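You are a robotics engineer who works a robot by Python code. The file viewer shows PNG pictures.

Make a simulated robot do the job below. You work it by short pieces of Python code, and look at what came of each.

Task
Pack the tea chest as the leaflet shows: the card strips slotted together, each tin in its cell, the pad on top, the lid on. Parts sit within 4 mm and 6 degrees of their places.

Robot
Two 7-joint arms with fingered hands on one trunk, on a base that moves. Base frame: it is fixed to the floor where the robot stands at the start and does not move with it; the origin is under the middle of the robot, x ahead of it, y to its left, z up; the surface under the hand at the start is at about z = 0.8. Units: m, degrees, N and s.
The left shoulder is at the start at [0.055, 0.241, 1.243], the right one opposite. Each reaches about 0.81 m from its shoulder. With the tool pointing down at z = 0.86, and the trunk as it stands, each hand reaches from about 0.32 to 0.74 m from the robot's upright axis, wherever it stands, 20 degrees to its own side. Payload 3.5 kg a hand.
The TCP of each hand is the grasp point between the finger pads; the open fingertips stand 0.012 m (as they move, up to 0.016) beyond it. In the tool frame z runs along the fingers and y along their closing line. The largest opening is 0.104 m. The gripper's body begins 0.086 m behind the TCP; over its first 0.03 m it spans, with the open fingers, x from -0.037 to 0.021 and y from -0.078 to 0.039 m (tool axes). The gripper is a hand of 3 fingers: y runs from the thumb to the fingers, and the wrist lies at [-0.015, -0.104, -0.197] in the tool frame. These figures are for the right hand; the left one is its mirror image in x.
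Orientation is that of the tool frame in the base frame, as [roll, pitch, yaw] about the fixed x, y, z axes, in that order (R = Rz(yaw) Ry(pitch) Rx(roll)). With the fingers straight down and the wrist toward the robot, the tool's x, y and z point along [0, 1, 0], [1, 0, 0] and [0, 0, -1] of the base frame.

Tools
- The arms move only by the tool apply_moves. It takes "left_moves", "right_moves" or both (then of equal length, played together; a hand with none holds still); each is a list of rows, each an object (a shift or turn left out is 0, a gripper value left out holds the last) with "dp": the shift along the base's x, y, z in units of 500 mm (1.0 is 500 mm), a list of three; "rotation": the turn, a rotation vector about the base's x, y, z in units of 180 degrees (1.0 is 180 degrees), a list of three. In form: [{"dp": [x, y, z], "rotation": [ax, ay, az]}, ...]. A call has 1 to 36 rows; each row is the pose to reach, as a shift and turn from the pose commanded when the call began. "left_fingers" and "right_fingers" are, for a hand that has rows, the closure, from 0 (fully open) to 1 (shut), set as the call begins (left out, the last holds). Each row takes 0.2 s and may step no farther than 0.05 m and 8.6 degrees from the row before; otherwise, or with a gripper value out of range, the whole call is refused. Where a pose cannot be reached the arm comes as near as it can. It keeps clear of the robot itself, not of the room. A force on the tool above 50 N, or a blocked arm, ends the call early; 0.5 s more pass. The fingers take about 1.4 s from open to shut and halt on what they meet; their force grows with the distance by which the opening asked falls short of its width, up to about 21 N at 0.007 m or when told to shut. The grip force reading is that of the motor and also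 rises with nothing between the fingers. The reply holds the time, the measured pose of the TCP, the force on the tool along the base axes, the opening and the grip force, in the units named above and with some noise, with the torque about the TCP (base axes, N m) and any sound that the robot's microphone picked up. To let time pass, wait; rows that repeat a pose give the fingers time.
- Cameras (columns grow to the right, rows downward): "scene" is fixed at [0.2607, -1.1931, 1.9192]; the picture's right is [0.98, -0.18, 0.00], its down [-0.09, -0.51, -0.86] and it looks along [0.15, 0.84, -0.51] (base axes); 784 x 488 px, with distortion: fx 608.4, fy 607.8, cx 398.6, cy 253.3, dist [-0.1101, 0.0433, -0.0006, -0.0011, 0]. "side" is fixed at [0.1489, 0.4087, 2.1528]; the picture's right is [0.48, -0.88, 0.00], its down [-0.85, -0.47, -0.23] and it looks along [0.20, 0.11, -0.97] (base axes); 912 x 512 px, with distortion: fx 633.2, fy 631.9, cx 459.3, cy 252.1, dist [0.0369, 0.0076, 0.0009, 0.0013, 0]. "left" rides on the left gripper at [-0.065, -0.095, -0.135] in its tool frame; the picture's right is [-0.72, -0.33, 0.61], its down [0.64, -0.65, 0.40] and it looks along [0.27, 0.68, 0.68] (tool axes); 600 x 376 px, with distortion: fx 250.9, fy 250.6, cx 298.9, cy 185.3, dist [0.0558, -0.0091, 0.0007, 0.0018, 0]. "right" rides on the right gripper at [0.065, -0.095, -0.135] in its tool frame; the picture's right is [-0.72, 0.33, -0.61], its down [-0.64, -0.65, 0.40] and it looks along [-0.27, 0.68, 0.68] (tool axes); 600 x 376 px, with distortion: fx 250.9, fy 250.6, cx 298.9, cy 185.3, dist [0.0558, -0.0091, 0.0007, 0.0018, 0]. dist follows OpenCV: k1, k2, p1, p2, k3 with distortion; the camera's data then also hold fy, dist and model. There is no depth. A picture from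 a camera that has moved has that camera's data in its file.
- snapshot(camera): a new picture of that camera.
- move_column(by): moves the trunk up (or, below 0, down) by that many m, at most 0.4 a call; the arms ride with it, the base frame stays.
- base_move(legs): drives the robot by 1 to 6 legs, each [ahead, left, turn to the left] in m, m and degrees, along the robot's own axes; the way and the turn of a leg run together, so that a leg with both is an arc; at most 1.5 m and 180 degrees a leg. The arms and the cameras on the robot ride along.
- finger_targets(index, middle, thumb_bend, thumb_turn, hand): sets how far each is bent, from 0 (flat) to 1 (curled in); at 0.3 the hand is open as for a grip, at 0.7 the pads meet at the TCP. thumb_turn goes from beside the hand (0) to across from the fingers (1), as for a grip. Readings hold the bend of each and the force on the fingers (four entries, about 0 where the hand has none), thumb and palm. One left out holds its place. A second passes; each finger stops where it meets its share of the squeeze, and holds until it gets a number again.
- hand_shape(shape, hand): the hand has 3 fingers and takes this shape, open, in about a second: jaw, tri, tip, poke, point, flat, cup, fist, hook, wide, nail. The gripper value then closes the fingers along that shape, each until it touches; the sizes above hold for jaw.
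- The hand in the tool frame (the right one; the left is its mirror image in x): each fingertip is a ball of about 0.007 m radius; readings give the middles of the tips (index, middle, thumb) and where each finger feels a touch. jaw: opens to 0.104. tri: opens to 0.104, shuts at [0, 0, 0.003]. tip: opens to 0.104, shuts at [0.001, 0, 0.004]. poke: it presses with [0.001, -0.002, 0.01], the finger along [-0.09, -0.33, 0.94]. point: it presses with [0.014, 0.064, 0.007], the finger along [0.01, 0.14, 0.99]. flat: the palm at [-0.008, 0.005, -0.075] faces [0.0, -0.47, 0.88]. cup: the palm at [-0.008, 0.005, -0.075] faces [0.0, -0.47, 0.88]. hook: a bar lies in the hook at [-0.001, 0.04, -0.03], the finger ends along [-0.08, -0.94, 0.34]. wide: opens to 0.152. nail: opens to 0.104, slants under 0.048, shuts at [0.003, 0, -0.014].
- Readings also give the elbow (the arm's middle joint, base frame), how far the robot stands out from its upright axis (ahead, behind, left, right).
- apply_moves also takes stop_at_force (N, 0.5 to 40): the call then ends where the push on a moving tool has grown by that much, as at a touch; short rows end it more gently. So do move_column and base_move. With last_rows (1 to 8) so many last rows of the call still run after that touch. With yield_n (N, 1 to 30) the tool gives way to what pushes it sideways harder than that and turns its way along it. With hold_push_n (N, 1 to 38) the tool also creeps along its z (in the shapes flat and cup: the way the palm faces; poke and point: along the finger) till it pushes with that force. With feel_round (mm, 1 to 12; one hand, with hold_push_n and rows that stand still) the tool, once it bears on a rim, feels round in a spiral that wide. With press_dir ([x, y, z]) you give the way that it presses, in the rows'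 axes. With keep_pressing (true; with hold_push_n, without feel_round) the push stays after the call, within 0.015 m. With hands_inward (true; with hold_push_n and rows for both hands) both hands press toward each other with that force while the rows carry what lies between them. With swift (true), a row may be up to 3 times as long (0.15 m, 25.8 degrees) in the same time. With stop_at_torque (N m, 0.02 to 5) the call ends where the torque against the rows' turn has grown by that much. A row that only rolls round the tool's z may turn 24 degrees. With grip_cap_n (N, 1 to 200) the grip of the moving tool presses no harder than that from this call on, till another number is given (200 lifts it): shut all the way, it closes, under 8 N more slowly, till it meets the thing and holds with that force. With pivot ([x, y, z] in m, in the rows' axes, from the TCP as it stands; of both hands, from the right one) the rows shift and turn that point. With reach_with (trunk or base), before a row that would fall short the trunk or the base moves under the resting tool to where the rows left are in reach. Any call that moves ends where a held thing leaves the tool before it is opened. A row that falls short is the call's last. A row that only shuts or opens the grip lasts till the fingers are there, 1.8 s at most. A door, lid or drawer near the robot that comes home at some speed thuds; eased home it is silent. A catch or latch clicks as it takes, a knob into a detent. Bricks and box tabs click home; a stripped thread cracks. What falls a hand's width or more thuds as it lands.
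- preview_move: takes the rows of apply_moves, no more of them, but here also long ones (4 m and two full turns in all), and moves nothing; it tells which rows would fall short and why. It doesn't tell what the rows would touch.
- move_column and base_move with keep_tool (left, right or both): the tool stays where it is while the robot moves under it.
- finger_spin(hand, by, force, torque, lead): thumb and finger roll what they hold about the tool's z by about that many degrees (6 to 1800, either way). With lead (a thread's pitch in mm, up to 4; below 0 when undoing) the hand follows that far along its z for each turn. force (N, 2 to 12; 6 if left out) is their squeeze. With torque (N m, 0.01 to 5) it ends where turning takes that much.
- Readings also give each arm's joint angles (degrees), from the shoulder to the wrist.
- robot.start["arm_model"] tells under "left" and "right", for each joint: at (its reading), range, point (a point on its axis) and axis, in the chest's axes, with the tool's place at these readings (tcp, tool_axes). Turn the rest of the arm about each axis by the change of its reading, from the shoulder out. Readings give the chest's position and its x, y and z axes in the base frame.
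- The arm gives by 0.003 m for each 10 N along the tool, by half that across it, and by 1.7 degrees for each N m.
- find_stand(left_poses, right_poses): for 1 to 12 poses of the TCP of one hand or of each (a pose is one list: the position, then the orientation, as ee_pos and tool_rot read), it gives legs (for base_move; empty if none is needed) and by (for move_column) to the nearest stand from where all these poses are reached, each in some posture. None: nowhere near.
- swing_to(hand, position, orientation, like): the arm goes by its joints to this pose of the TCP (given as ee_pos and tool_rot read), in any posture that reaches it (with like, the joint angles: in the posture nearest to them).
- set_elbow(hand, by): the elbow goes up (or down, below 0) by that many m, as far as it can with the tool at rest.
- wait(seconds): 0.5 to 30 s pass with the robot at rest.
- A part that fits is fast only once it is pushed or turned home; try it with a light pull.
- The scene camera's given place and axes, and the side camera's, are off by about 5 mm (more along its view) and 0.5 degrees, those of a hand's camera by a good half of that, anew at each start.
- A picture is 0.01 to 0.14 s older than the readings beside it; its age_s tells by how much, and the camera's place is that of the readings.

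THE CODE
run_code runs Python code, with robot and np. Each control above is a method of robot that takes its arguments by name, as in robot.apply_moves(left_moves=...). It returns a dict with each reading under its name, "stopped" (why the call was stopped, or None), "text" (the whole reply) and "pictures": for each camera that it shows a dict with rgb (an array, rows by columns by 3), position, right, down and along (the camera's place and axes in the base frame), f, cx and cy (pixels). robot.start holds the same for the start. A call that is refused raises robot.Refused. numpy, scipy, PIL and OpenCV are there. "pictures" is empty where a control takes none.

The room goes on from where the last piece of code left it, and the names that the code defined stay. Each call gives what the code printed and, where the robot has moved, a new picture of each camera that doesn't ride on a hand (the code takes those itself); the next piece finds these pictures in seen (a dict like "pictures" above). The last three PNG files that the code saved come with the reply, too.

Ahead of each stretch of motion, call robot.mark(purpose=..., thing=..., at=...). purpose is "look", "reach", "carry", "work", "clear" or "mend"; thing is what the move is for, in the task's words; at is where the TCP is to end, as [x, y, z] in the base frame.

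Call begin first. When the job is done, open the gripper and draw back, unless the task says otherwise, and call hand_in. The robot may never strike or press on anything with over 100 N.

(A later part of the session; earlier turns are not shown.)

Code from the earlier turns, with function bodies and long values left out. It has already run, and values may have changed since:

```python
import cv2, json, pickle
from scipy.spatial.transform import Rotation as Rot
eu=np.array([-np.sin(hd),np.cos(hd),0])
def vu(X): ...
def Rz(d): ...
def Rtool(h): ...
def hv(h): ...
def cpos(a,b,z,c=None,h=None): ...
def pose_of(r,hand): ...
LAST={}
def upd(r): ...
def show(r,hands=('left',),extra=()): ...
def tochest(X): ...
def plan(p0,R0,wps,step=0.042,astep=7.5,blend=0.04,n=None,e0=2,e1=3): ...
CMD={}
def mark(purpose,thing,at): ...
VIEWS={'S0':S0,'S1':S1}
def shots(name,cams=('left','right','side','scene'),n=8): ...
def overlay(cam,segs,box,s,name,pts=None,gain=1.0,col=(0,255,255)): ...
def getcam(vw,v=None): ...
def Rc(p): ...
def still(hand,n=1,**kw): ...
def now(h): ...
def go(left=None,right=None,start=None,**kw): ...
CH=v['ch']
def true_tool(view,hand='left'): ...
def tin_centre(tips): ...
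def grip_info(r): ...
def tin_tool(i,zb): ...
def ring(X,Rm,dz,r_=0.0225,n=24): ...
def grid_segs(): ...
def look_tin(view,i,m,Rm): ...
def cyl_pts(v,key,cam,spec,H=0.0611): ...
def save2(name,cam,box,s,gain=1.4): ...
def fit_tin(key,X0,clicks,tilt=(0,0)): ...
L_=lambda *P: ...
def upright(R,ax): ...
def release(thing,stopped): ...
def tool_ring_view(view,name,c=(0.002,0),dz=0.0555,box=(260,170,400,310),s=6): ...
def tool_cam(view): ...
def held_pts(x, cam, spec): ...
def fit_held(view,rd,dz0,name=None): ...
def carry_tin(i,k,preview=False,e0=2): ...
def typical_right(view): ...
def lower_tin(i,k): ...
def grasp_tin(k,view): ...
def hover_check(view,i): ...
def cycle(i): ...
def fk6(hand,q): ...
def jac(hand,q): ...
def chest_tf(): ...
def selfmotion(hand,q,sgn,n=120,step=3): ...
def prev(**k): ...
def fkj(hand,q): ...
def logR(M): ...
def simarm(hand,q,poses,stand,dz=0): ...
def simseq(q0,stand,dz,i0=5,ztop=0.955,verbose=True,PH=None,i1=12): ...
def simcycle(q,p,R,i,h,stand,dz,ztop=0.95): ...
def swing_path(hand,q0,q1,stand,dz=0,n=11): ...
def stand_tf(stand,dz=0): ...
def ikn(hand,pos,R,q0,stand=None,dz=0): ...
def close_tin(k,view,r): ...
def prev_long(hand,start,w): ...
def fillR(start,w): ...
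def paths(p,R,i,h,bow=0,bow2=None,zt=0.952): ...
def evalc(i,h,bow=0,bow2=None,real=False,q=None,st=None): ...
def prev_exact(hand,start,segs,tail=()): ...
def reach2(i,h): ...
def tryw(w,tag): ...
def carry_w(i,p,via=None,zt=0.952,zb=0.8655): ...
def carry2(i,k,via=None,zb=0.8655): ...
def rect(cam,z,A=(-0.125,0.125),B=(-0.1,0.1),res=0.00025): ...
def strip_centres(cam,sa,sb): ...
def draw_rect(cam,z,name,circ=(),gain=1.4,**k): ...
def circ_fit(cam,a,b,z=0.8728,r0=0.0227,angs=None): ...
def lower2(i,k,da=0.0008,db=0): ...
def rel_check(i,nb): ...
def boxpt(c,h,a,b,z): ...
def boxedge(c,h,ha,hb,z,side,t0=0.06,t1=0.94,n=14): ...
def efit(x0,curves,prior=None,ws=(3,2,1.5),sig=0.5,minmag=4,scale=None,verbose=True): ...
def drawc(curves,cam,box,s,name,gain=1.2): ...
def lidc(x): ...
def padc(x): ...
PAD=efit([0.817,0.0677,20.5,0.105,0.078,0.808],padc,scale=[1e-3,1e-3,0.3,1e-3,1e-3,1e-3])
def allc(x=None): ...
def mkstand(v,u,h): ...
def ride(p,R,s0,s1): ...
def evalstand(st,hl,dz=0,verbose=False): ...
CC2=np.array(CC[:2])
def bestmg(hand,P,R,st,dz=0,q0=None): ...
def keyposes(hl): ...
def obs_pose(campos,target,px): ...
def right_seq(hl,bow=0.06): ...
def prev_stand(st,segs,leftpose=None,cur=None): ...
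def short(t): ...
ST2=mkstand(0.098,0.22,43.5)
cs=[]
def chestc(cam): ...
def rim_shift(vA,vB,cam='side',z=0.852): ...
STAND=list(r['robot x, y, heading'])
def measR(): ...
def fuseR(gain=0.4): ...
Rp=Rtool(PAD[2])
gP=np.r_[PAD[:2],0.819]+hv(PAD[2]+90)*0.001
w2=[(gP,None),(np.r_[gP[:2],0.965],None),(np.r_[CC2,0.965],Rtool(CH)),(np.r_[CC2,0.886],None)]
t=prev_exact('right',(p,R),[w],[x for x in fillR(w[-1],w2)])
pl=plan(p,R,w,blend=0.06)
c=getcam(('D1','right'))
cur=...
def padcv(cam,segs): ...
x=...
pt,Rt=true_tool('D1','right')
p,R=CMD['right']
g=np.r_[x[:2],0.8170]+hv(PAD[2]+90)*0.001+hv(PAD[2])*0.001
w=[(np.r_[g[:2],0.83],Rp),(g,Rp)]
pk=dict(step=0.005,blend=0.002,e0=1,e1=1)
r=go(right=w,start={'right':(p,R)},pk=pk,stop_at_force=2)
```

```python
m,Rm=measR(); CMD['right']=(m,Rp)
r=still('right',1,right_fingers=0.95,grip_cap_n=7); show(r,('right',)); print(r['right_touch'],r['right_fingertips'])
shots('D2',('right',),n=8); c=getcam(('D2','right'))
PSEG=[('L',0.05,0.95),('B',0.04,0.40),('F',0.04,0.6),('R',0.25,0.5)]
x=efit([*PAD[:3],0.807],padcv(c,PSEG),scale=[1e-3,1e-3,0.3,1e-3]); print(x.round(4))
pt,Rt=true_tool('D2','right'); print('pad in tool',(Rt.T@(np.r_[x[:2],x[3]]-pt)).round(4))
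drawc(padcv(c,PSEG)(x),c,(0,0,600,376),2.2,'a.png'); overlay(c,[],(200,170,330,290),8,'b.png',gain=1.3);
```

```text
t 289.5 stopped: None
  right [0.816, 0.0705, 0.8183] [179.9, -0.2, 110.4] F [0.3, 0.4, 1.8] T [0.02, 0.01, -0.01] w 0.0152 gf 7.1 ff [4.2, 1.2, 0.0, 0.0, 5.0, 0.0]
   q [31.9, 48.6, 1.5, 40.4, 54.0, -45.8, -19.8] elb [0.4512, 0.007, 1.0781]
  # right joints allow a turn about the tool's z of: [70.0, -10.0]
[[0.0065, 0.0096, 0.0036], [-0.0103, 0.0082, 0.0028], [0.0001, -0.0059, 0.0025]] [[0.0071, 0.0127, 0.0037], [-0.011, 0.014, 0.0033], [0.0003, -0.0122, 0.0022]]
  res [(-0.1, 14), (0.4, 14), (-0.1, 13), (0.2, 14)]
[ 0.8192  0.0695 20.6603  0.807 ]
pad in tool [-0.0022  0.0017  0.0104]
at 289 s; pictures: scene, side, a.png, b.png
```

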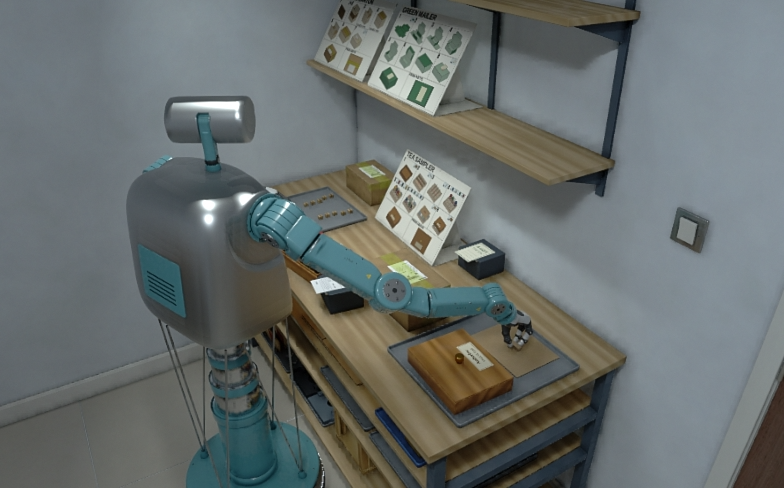

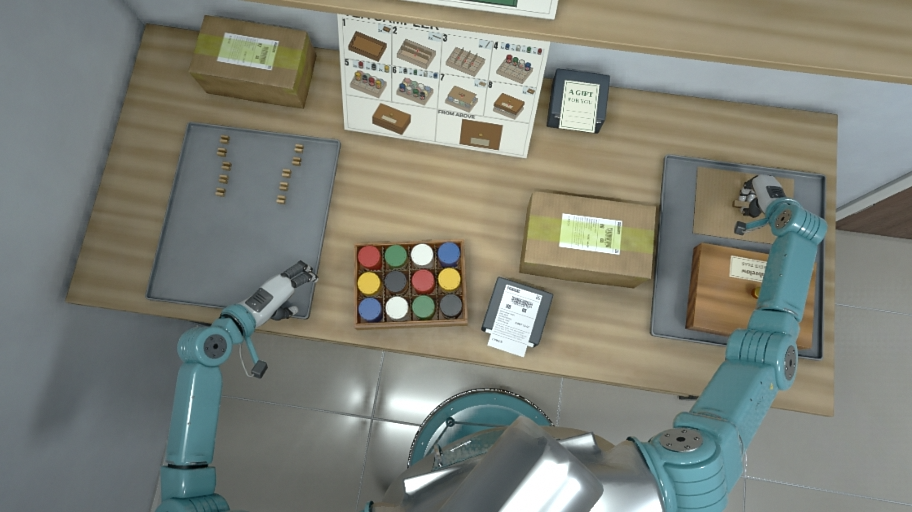

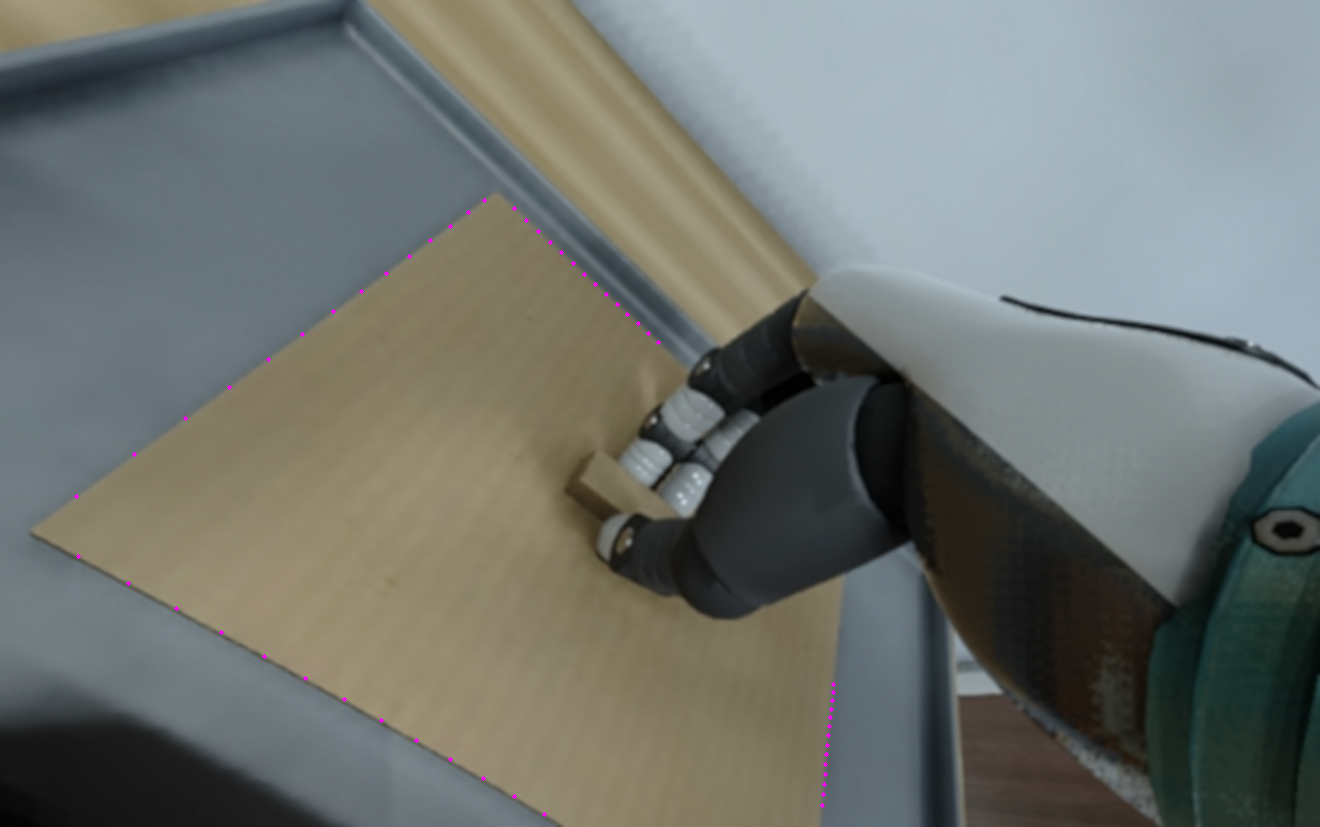

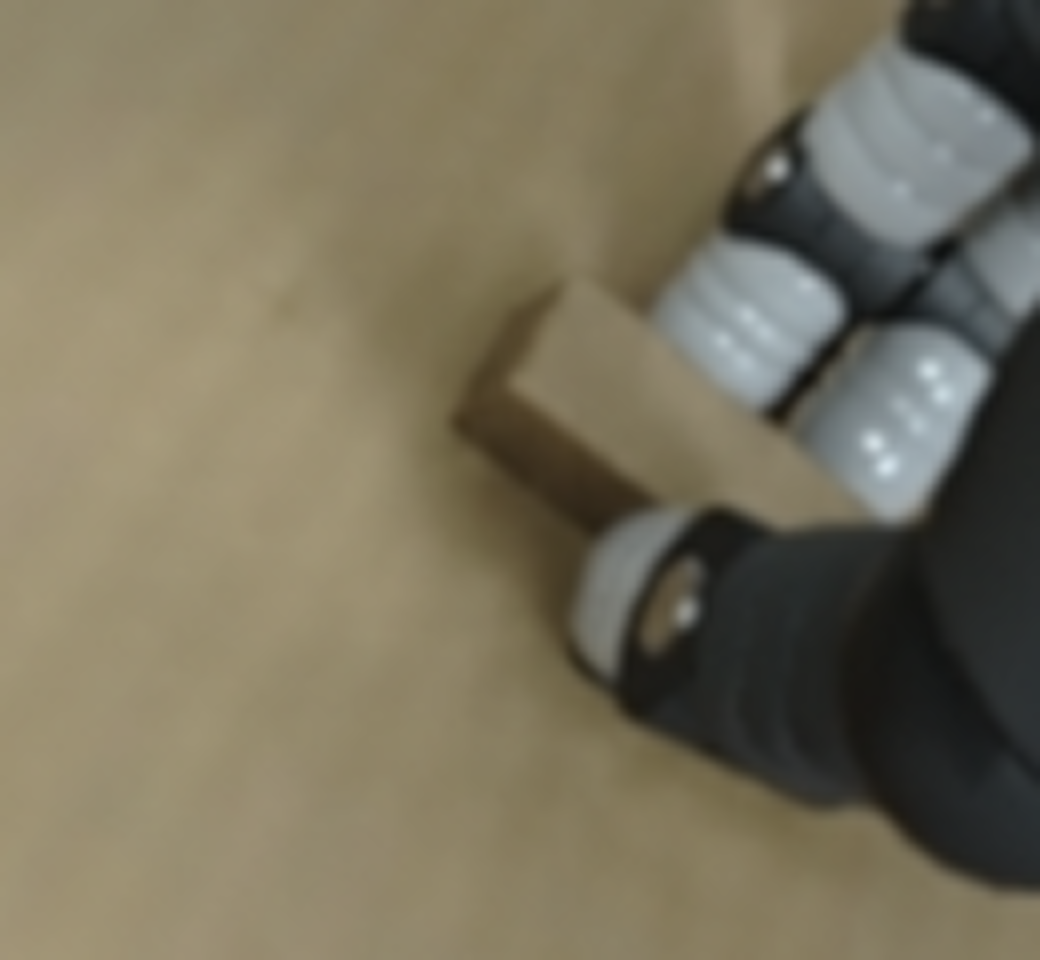

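```python
def toolcam(view,hand):
    c=dict(getcam((view,hand))); p,R=true_tool(view,hand); M=Rc(c)@R
    c['position']=R.T@(c['position']-p); c['right'],c['down'],c['along']=M; c['_R']=M; return c
# held thing in tool frame: x=[tx,ty,tz,rx,ry,rz]; local axes a=-x_tool, b=y_tool, up=-z_tool
B0=np.array([[-1,0,0],[0,1,0],[0,0,-1.]])
def hpose(x,yaw0=0): return x[:3],Rot.from_rotvec(x[3:6],degrees=True).as_matrix()@B0@Rz(yaw0)
def ledge(ha,hb,z,side,t0=0.06,t1=0.94,n=14):
    P={'F':((-ha,-hb),(ha,-hb)),'B':((-ha,hb),(ha,hb)),'L':((-ha,-hb),(-ha,hb)),'R':((ha,-hb),(ha,hb))}[side]
    A,B=np.r_[P[0],z],np.r_[P[1],z]; return A+np.outer(np.linspace(t0,t1,n),B-A)
def pad_in_hand(view,x0,ws=(8,5,3,2),name='a.png'):
    c=toolcam(view,'right')
    def cv(x):
        t,R=hpose(x); return [(c,ledge(0.1048,0.0777,0,s_,a,b)@R.T+t) for s_,a,b in PSEG]
    x=efit(x0,cv,prior=lambda x:np.r_[(x[2]-0.0108)/0.002],ws=ws,scale=[1e-3]*3+[0.5]*3); print('  pad in hand',(x[:3]*1000).round(1),x[3:].round(1))
    drawc(cv(x),c,(0,0,600,376),2.2,name); return x
XP=pad_in_hand('D2',[-0.0022,0.0017,0.0104,0,0,0],ws=(3,2))
p,R=CMD['right']; mark('carry','pad',np.r_[CC2,0.886])
r=go(right=[(p+[0,0,0.03],R)],start={'right':(p,R)},pk=dict(step=0.009,e0=2,e1=1)); show(r,('right',)); print(r['right_touch']); fuseR()
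shots('D3',('right','scene'),n=8); XP=pad_in_hand('D3',XP); overlay(getcam(('D3','scene')),[],(440,270,590,400),7,'b.png',gain=1.3);
```

```text
res [(0.0, 14), (0.0, 14), (-0.0, 13), (0.0, 14)]
  pad in hand [-2.3  1.7 10.3] [-0.  -0.1 -0.2]
t 290.9 stopped: None
  right [0.8146, 0.0699, 0.8485] [180.0, -0.2, 110.5] F [-0.1, -0.4, -0.3] T [0.03, 0.03, 0.02] w 0.014 gf 7.5 ff [3.6, 1.6, 0.1, 0.0, 5.3, 0.0]
   q [27.7, 51.5, 2.9, 49.4, 53.2, -50.3, -13.5] elb [0.4471, -0.0122, 1.0825]
  # right joints allow a turn about the tool's z of: [80.0, -20.0]
[[0.0064, 0.008, 0.0032], [-0.0115, 0.0082, 0.003], [-0.0001, -0.0053, 0.0018]]
   meas-cmd mm [-1.9 -0.6  0.3] rot [ 0.1 -0.1 -0.2]
  res [(-0.0, 13), (0.1, 13), (0.0, 12), (-0.0, 14)]
  pad in hand [-4.5  1.2  7.3] [ 0.7  3.1 -1.7]
at 291 s; pictures: scene, side, a.png, b.png
```

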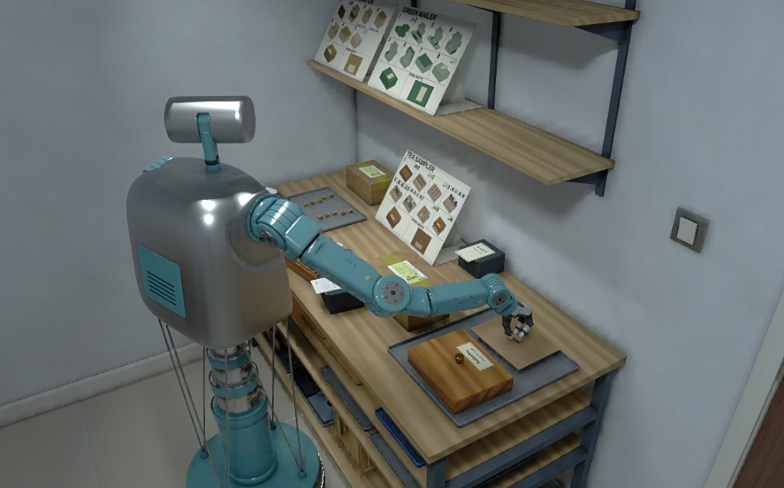

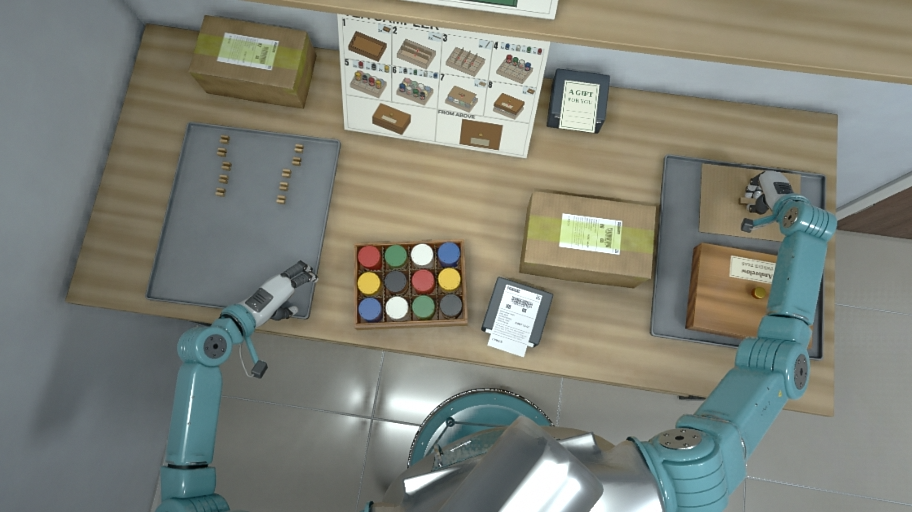

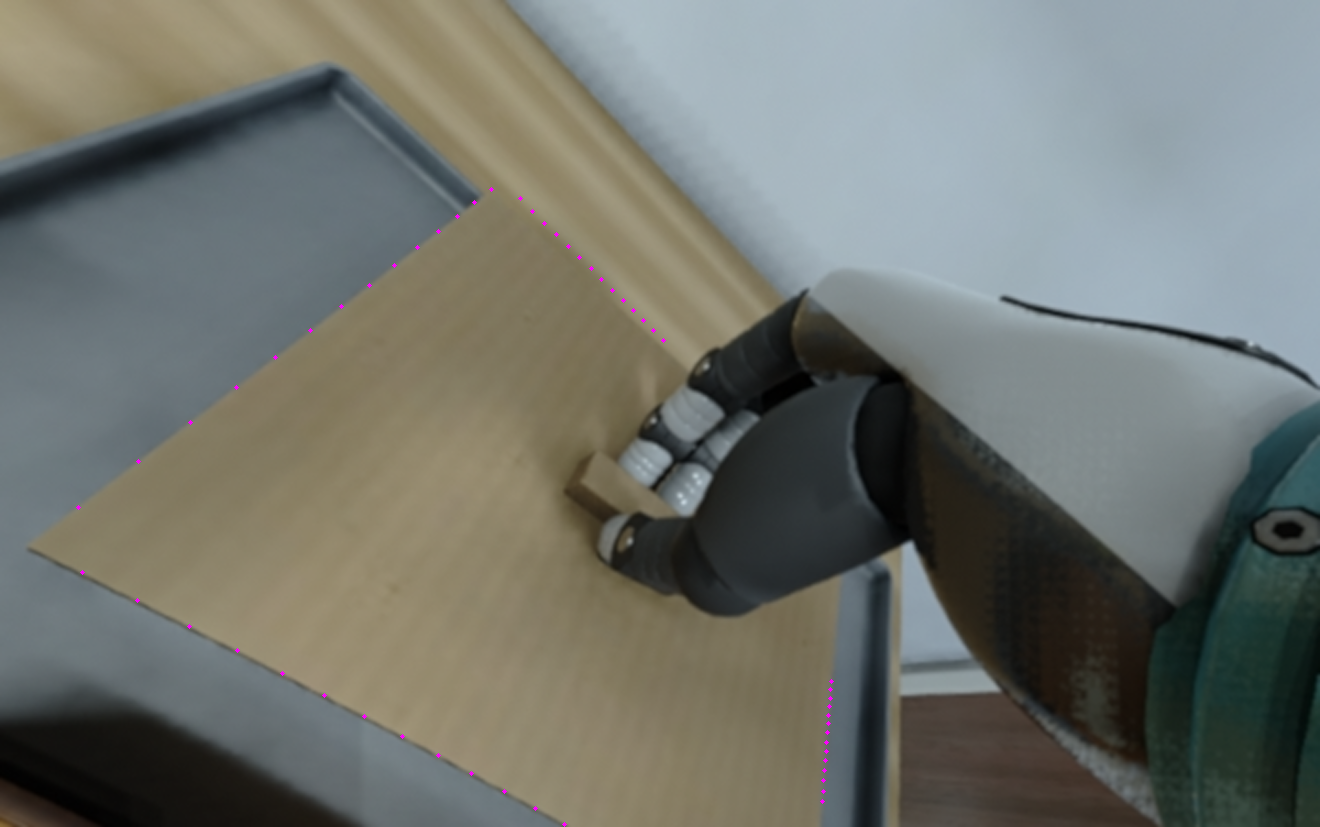

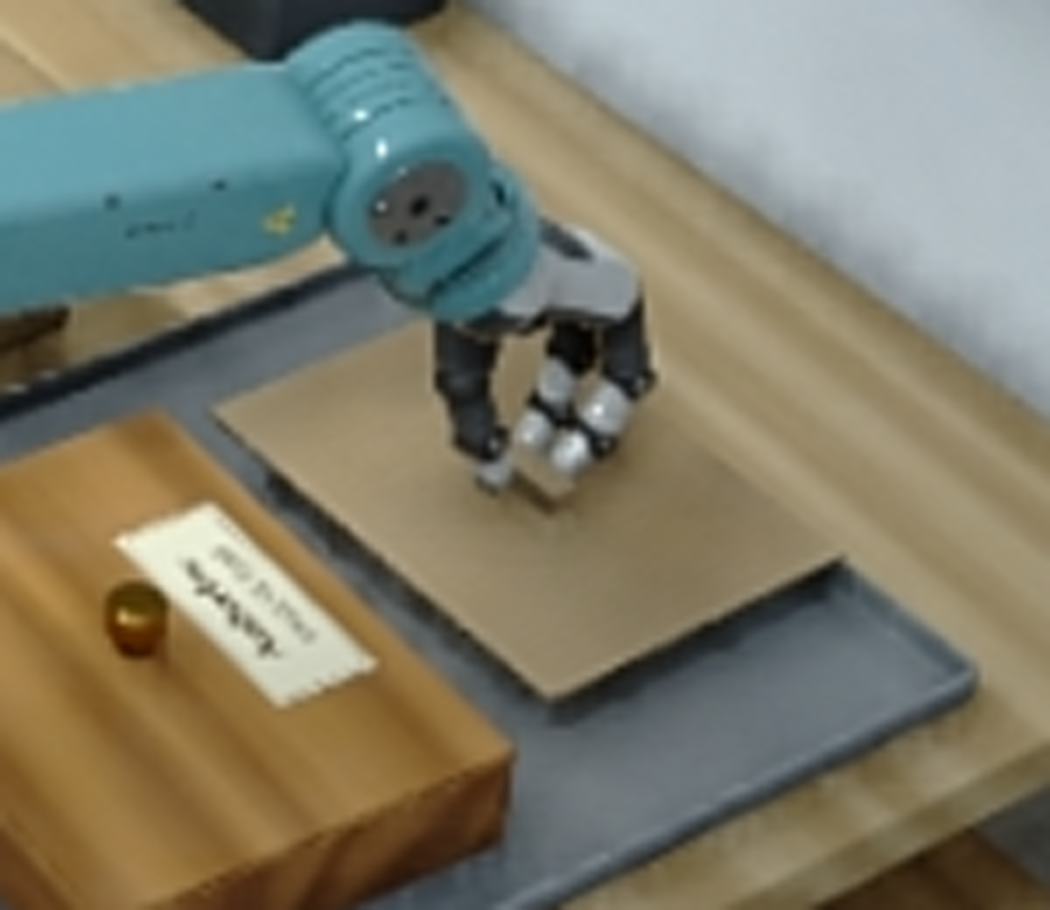

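```python
PT=cpos(0.0014,-0.0003,0)[:2]; Rc2=Rtool(CH-0.1); off=np.array([-0.0023,0.0017,0.0103])
p,R=CMD['right']; hp=np.r_[PT,0.8758+0.016]-Rc2@off
w=[(np.r_[p[:2],0.965],None),(np.r_[hp[:2],0.965],Rc2),(hp,Rc2)]
t=prev_exact('right',(p,R),[w],[(hp-[0,0,0.02],Rc2)]); print(t,hp); assert 'every row' in t
r=go(right=w,start={'right':(p,R)},pk=dict(blend=0.05,e0=2,e1=3)); show(r,('right',)); print(r['right_touch']); fuseR()
shots('D4',n=10)
overlay(getcam(('D4','left')),[],(300,10,600,240),4.5,'a.png',gain=1.3); overlay(getcam(('D4','right')),[],(0,0,600,376),2.2,'b.png',gain=1.2); draw_rect(getcam(('D4','side')),0.892,'c.png',gain=1.2);
```

```text
every row is in reach [0.3048 0.6202 0.9021]
t 296.1 stopped: None
  right [0.3047, 0.6186, 0.9006] [-179.7, -0.1, 121.1] F [0.2, -0.8, 0.5] T [0.0, 0.0, -0.01] w 0.0128 gf 7.1 ff [3.4, 1.7, 0.1, 0.1, 5.1, 0.1]
   q [57.8, -5.9, -75.7, 82.0, 12.5, -98.2, 84.7] elb [0.352, 0.3047, 1.0697]
  # right joints allow a turn about the tool's z of: [40.0, -140.0]
[[0.006, 0.0084, 0.0041], [-0.0113, 0.0074, 0.0026], [0.0004, -0.0065, 0.0032]]
   meas-cmd mm [-0.6 -1.5 -2. ] rot [-0.1  0.3 -0.2]
at 296 s; pictures: scene, side, a.png, b.png, c.png
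```

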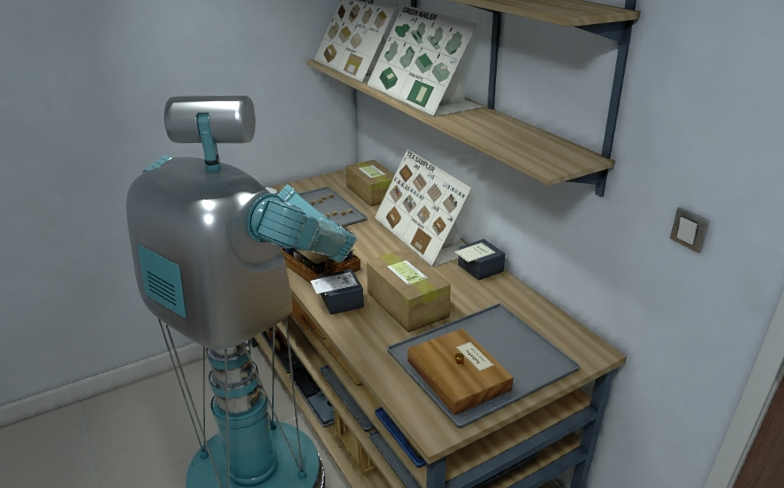

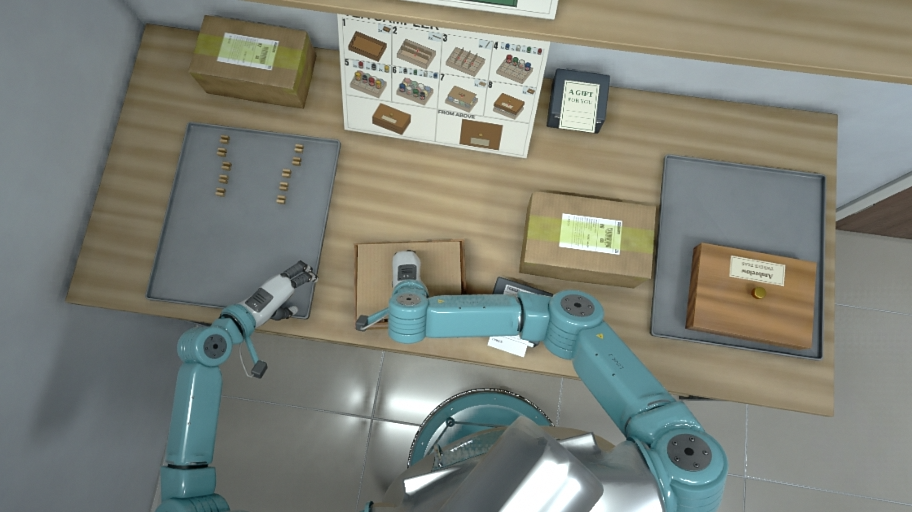

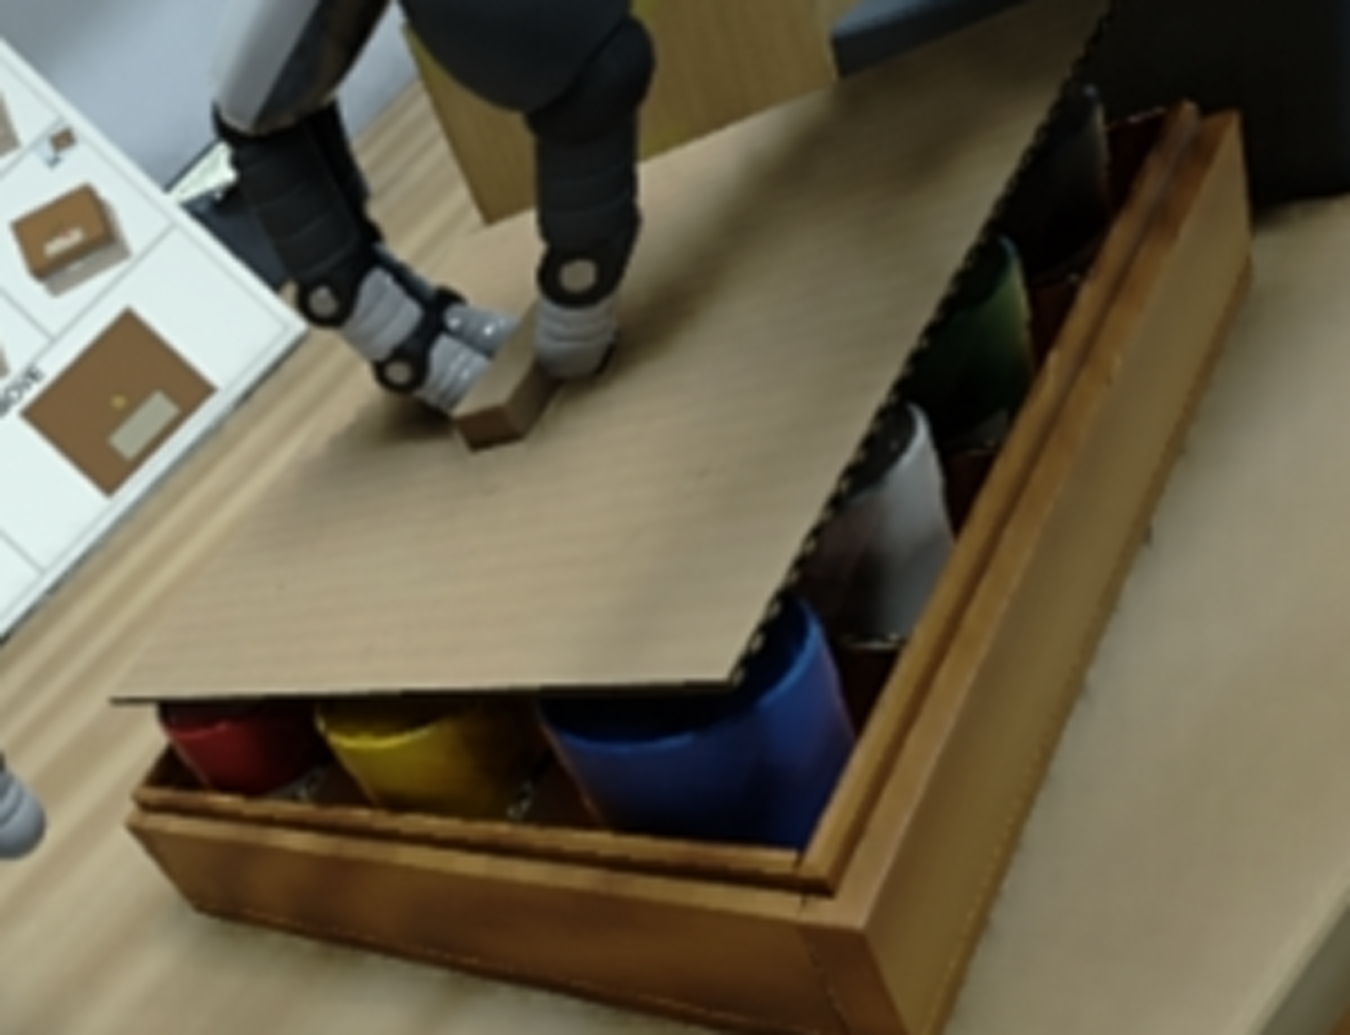

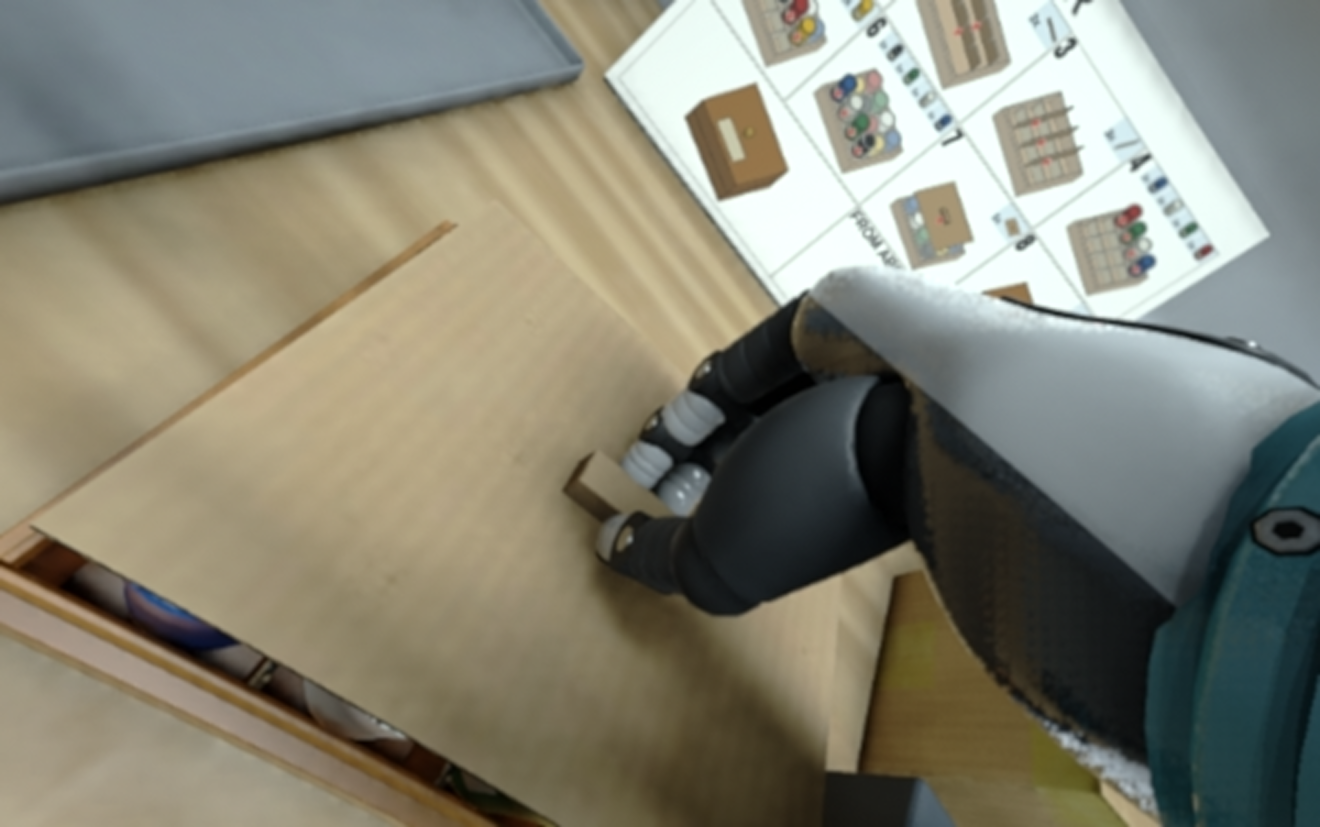

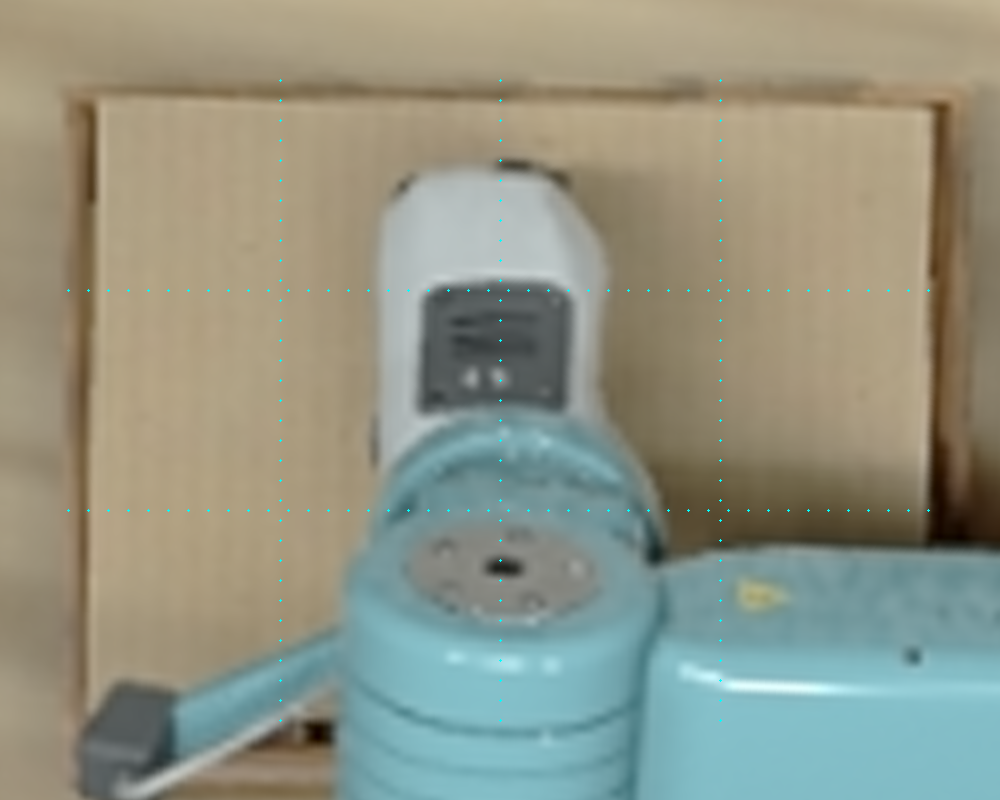

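```python
def pert(cam,x):
    d=dict(cam); R=Rc(cam); d['position']=cam['position']+np.array(x[:3]); M=R@Rot.from_rotvec(x[3:6],degrees=True).as_matrix().T
    d['right'],d['down'],d['along']=M; d['_R']=M; return d
def with_img(cam,view,name):
    d=dict(cam); d['rgbf']=VIEWS[view][name]['rgbf']; return d
TP=np.array([c_[:2] for c_ in cs])
def tin_ring(i,a0=0,a1=360,r=0.0227,z=0.8728,d=(0,0)): return np.array([cpos(TP[i][0]+d[0]+r*np.cos(t),TP[i][1]+d[1]+r*np.sin(t),z) for t in np.radians(np.arange(a0,a1,10))])
cL0=getcam(('D0','left'))
def cvL(x):
    c=pert(cL0,x); return [(c,tin_ring(i,-30,130)) for i in range(12)]
xl=efit(np.zeros(6),cvL,prior=lambda x:np.r_[x[:3]/0.0015,x[3:]/0.25],ws=(3,2,1.5),scale=[1e-3]*3+[0.2]*3); print((xl[:3]*1000).round(1),xl[3:].round(2))
CL=pert(cL0,xl)
def chest_lines(c,ca=0.0012,cb=-0.0002,h=CH-0.05):
    o=cpos(ca,cb,0)
    return [(c,boxedge(o,h,0.1174,0.0891,0.8477,s_)) for s_ in'FL']+[(c,boxedge(o,h,0.1174,0.0891,0.805,s_)) for s_ in'FL']+[(c,boxedge(o,h,0.112,0.085,0.856,s_)) for s_ in'FL']
drawc([(CL,tin_ring(i)) for i in range(12)]+chest_lines(CL),CL,(320,20,600,250),5,'a.png',gain=1.3);
```

```text
res [(0.1, 16), (0.1, 16), (-0.2, 16), (0.1, 16), (-0.1, 16), (0.4, 16), (-0.2, 16), (-0.1, 16), (0.1, 16), (-0.2, 16), (0.0, 16), (0.1, 16)]
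[-1.1  0.1  0. ] [ 0.11 -0.19  0.07]
at 296 s; pictures: a.png
```

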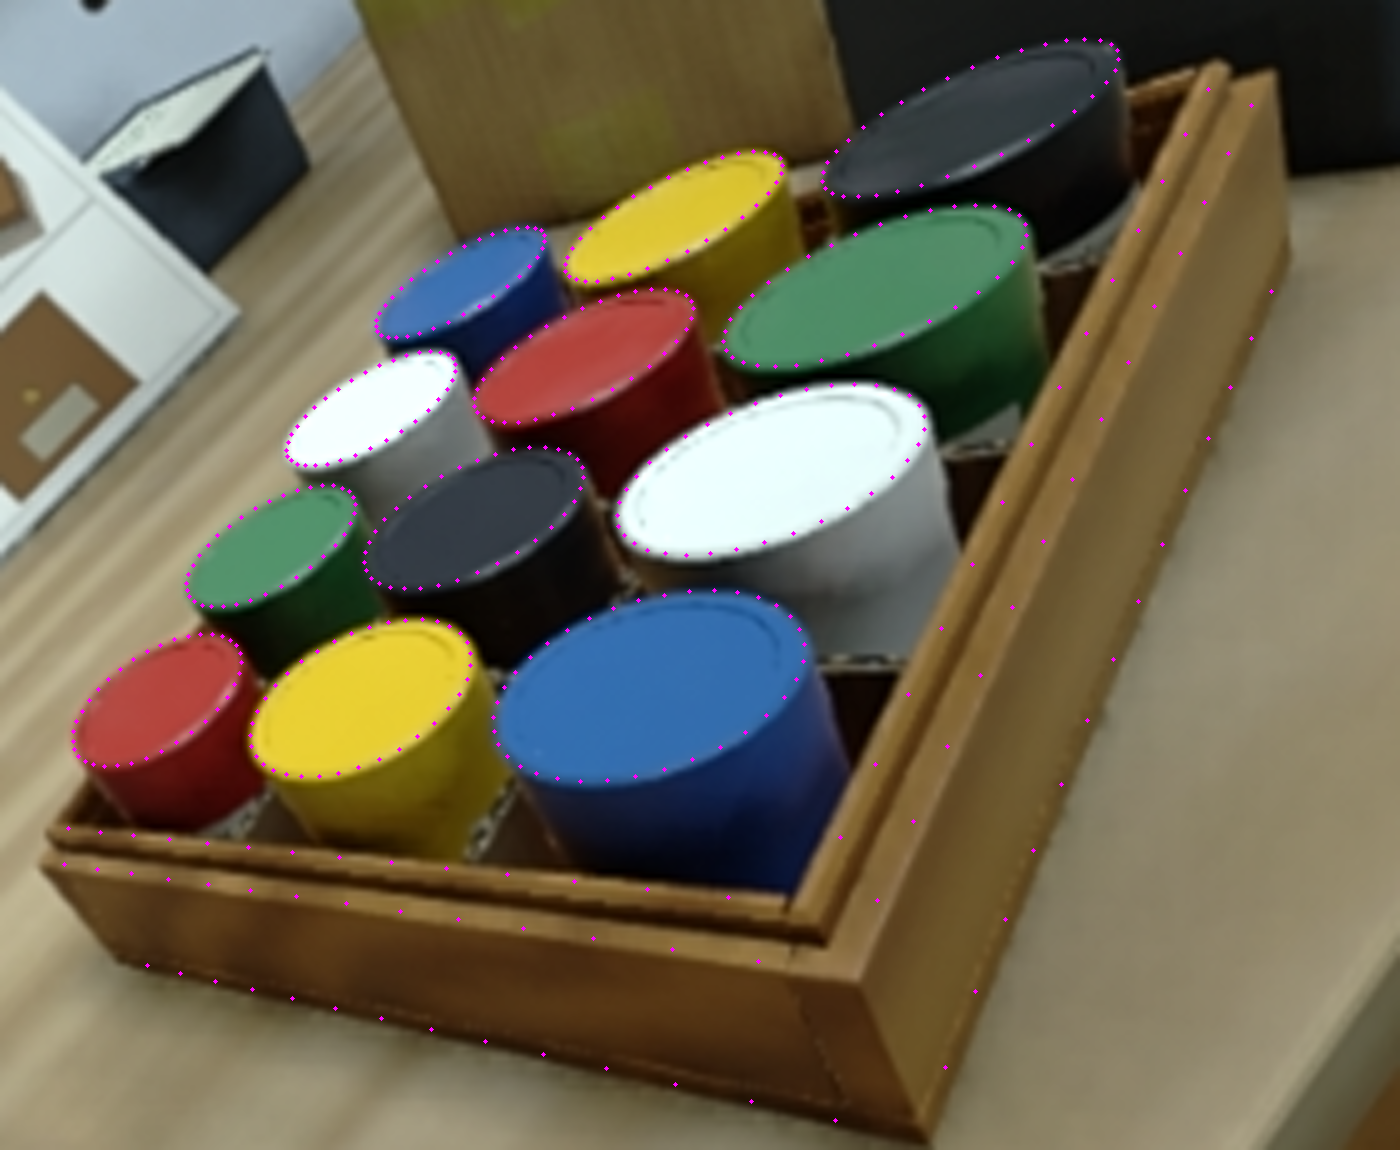

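```python
RC=Rz(CH-90)   # chest axes (a,b,up) in the world
def wpose(x): return cpos(*x[:3]),RC@Rot.from_rotvec(x[3:6],degrees=True).as_matrix()
def img_shift(vA,vB,box,cam='left'):
    A,B=[VIEWS[v][cam]['rgbf'][box[1]:box[3],box[0]:box[2]].mean(2).astype(np.float32) for v in(vA,vB)]
    M=np.eye(2,3,dtype=np.float32); cc,M=cv2.findTransformECC(A,B,M,cv2.MOTION_TRANSLATION,(3,100,1e-6),None,3); return M[:,2].round(2),round(cc,3)
print(img_shift('D0','D4',(270,40,345,130)))
def fit_pad(view,x0,name=True):
    s_=getcam((view,'side')); l_=with_img(CL,view,'left')
    def cv(x):
        t,R=wpose(x); E=lambda *a,z=0:ledge(0.1048,0.0777,z,*a)@R.T+t
        return [(s_,E('L',0.15,0.95)),(s_,E('B',0.05,0.95)),(s_,E('R',0.35,0.95)),(l_,E('L',0.04,0.96)),(l_,E('F',0.03,0.85)),(l_,E('R',0.2,0.5))]
    x=efit(x0,cv,ws=(4,2.5,1.5),scale=[1e-3]*3+[0.5]*3); print('  pad',(x[:2]*1000).round(1),x[2].round(4),x[3:].round(1))
    drawc(cv(x),l_,(300,0,600,240),4.5,'a.png',gain=1.3); drawc(cv(x),s_,(345,230,480,340),8,'b.png'); return x
XW=fit_pad('D4',[0.0025,-0.002,0.890,0,0,-0.6]); print(tochest(measR()[0]))
```

```text
(array([0.11, 0.09], dtype=float32), 0.989)
  res [(0.2, 14), (0.3, 14), (-0.1, 14), (0.0, 14), (-0.1, 14), (-0.0, 14)]
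  pad [ 2.2 -2. ] 0.8882 [-1.8 -0.6 -0.6]
[ 0.     -0.0033  0.9001]
at 296 s; pictures: a.png, b.png
```

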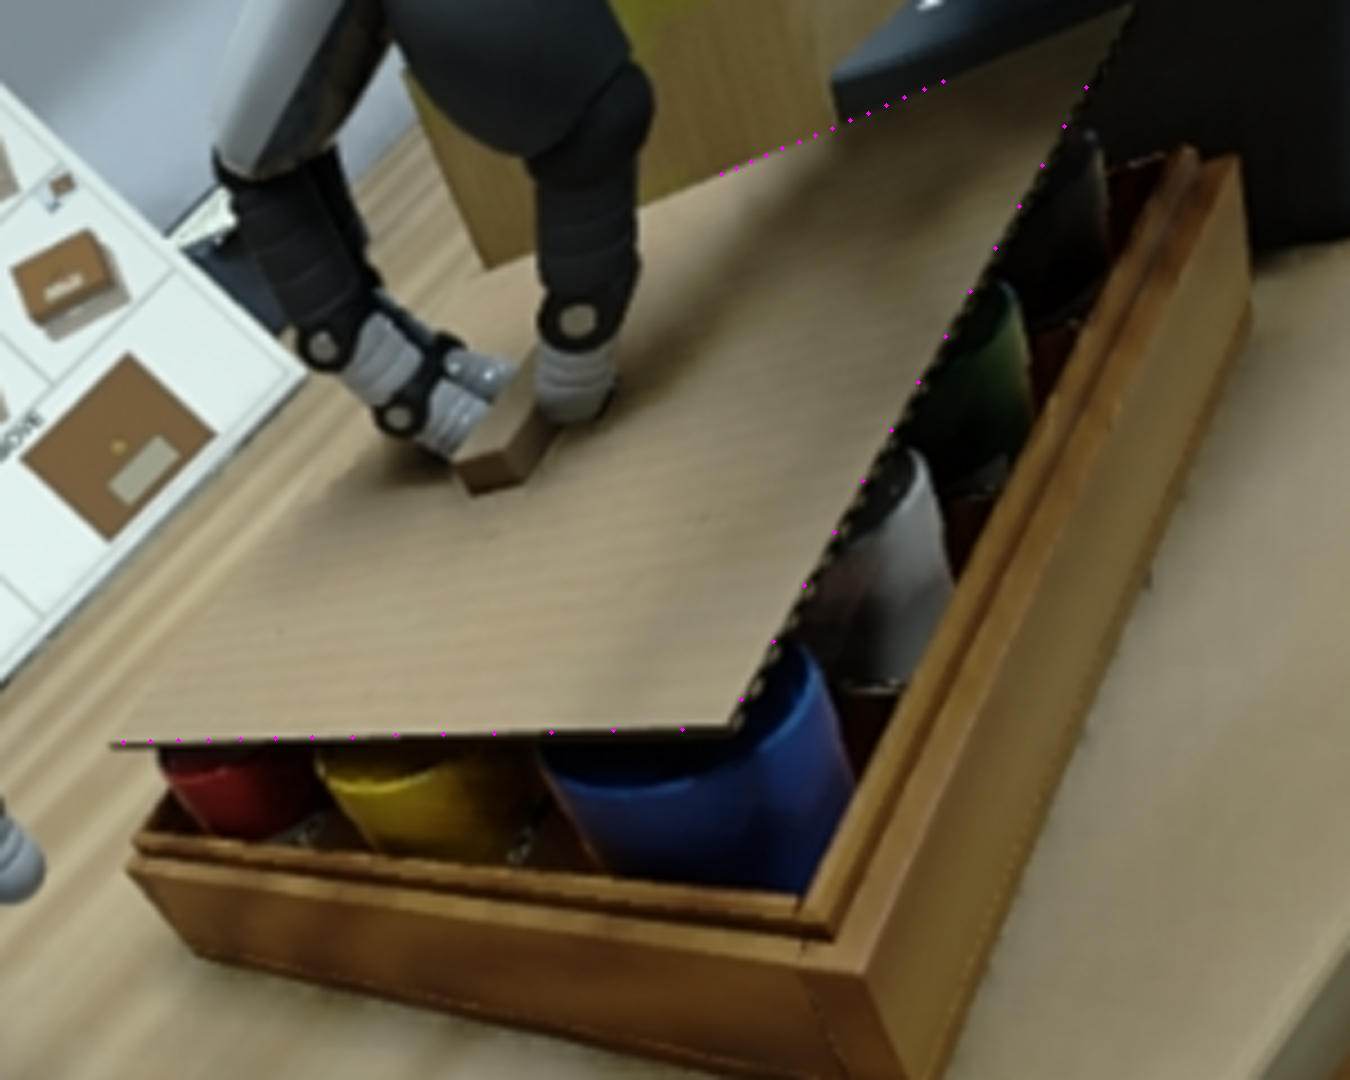

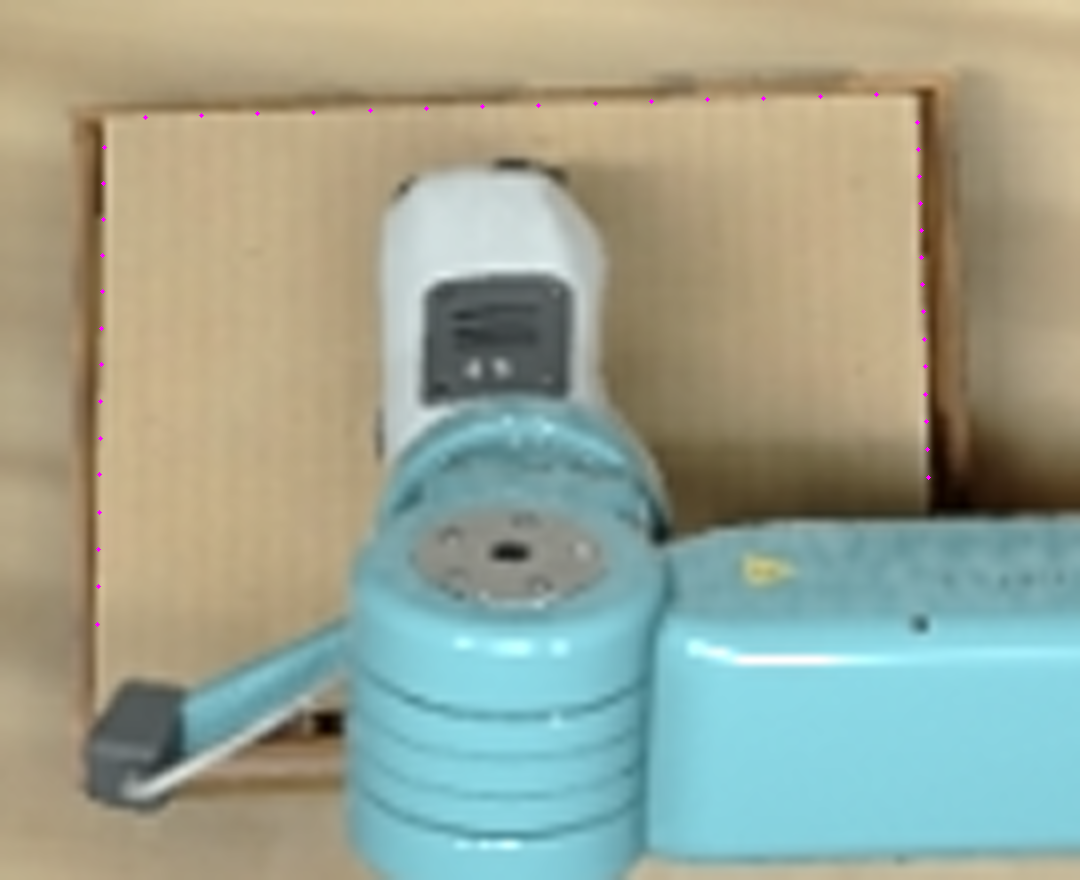

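```python
p,R=CMD['right']; t,Rw=wpose(XW)
dR=Rot.from_rotvec(RC@np.array([1.2,0.4,0.5]),degrees=True).as_matrix()
def mv(dab,dz): return t+dR@(p-t)+RC@np.r_[dab,dz],dR@R
dab=0.7*(np.array([0.0014,-0.0003])-XW[:2])
w=[mv(dab,-0.006),mv(dab,-0.0175)]; pk=dict(step=0.003,astep=1.0,blend=0.001,e0=1,e1=1); print(prev(right=w,start={'right':(p,R)},pk=pk))
mark('carry','pad',mv(dab,-0.013)[0])
r=go(right=w,start={'right':(p,R)},pk=pk,stop_at_force=2); show(r,('right',)); print(r['right_touch'])
shots('D5',('left','side'),n=10); XW=fit_pad('D5',[0.0014,-0.0005,0.8757,0,0,0])
```

```text
7 rows every row is in reach
t 298.1 stopped: stopped in row 7 (right hand): the force on the tool changed by as much as was asked; the commanded pose now lies on the row's line, as far along as the tool got
  right [0.3045, 0.6198, 0.8863] [178.9, -0.5, 121.8] F [-0.9, -0.1, 0.5] T [-0.02, 0.01, 0.01] w 0.0128 gf 6.6 ff [3.5, 1.9, 0.0, 0.0, 5.3, 0.0]
   q [63.3, -4.6, -85.0, 81.2, 18.8, -93.9, 92.6] elb [0.37, 0.3069, 1.0871]
  # right joints allow a turn about the tool's z of: [40.0, -140.0]
  # stopped in row 7 (right hand): the force on the tool changed by as much as was asked; the commanded pose now lies on the row's line, as far along as the tool got
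[[0.0056, 0.0077, 0.0042], [-0.0113, 0.0076, 0.0033], [-0.0002, -0.0056, 0.0013]]
  res [(-0.0, 14), (0.2, 14), (-0.0, 14), (0.0, 14), (-0.1, 14), (0.0, 14)]
  pad [ 1.1 -0.3] 0.8755 [ 0.1 -0.2 -0.2]
at 298 s; pictures: scene, side, a.png, b.png
```

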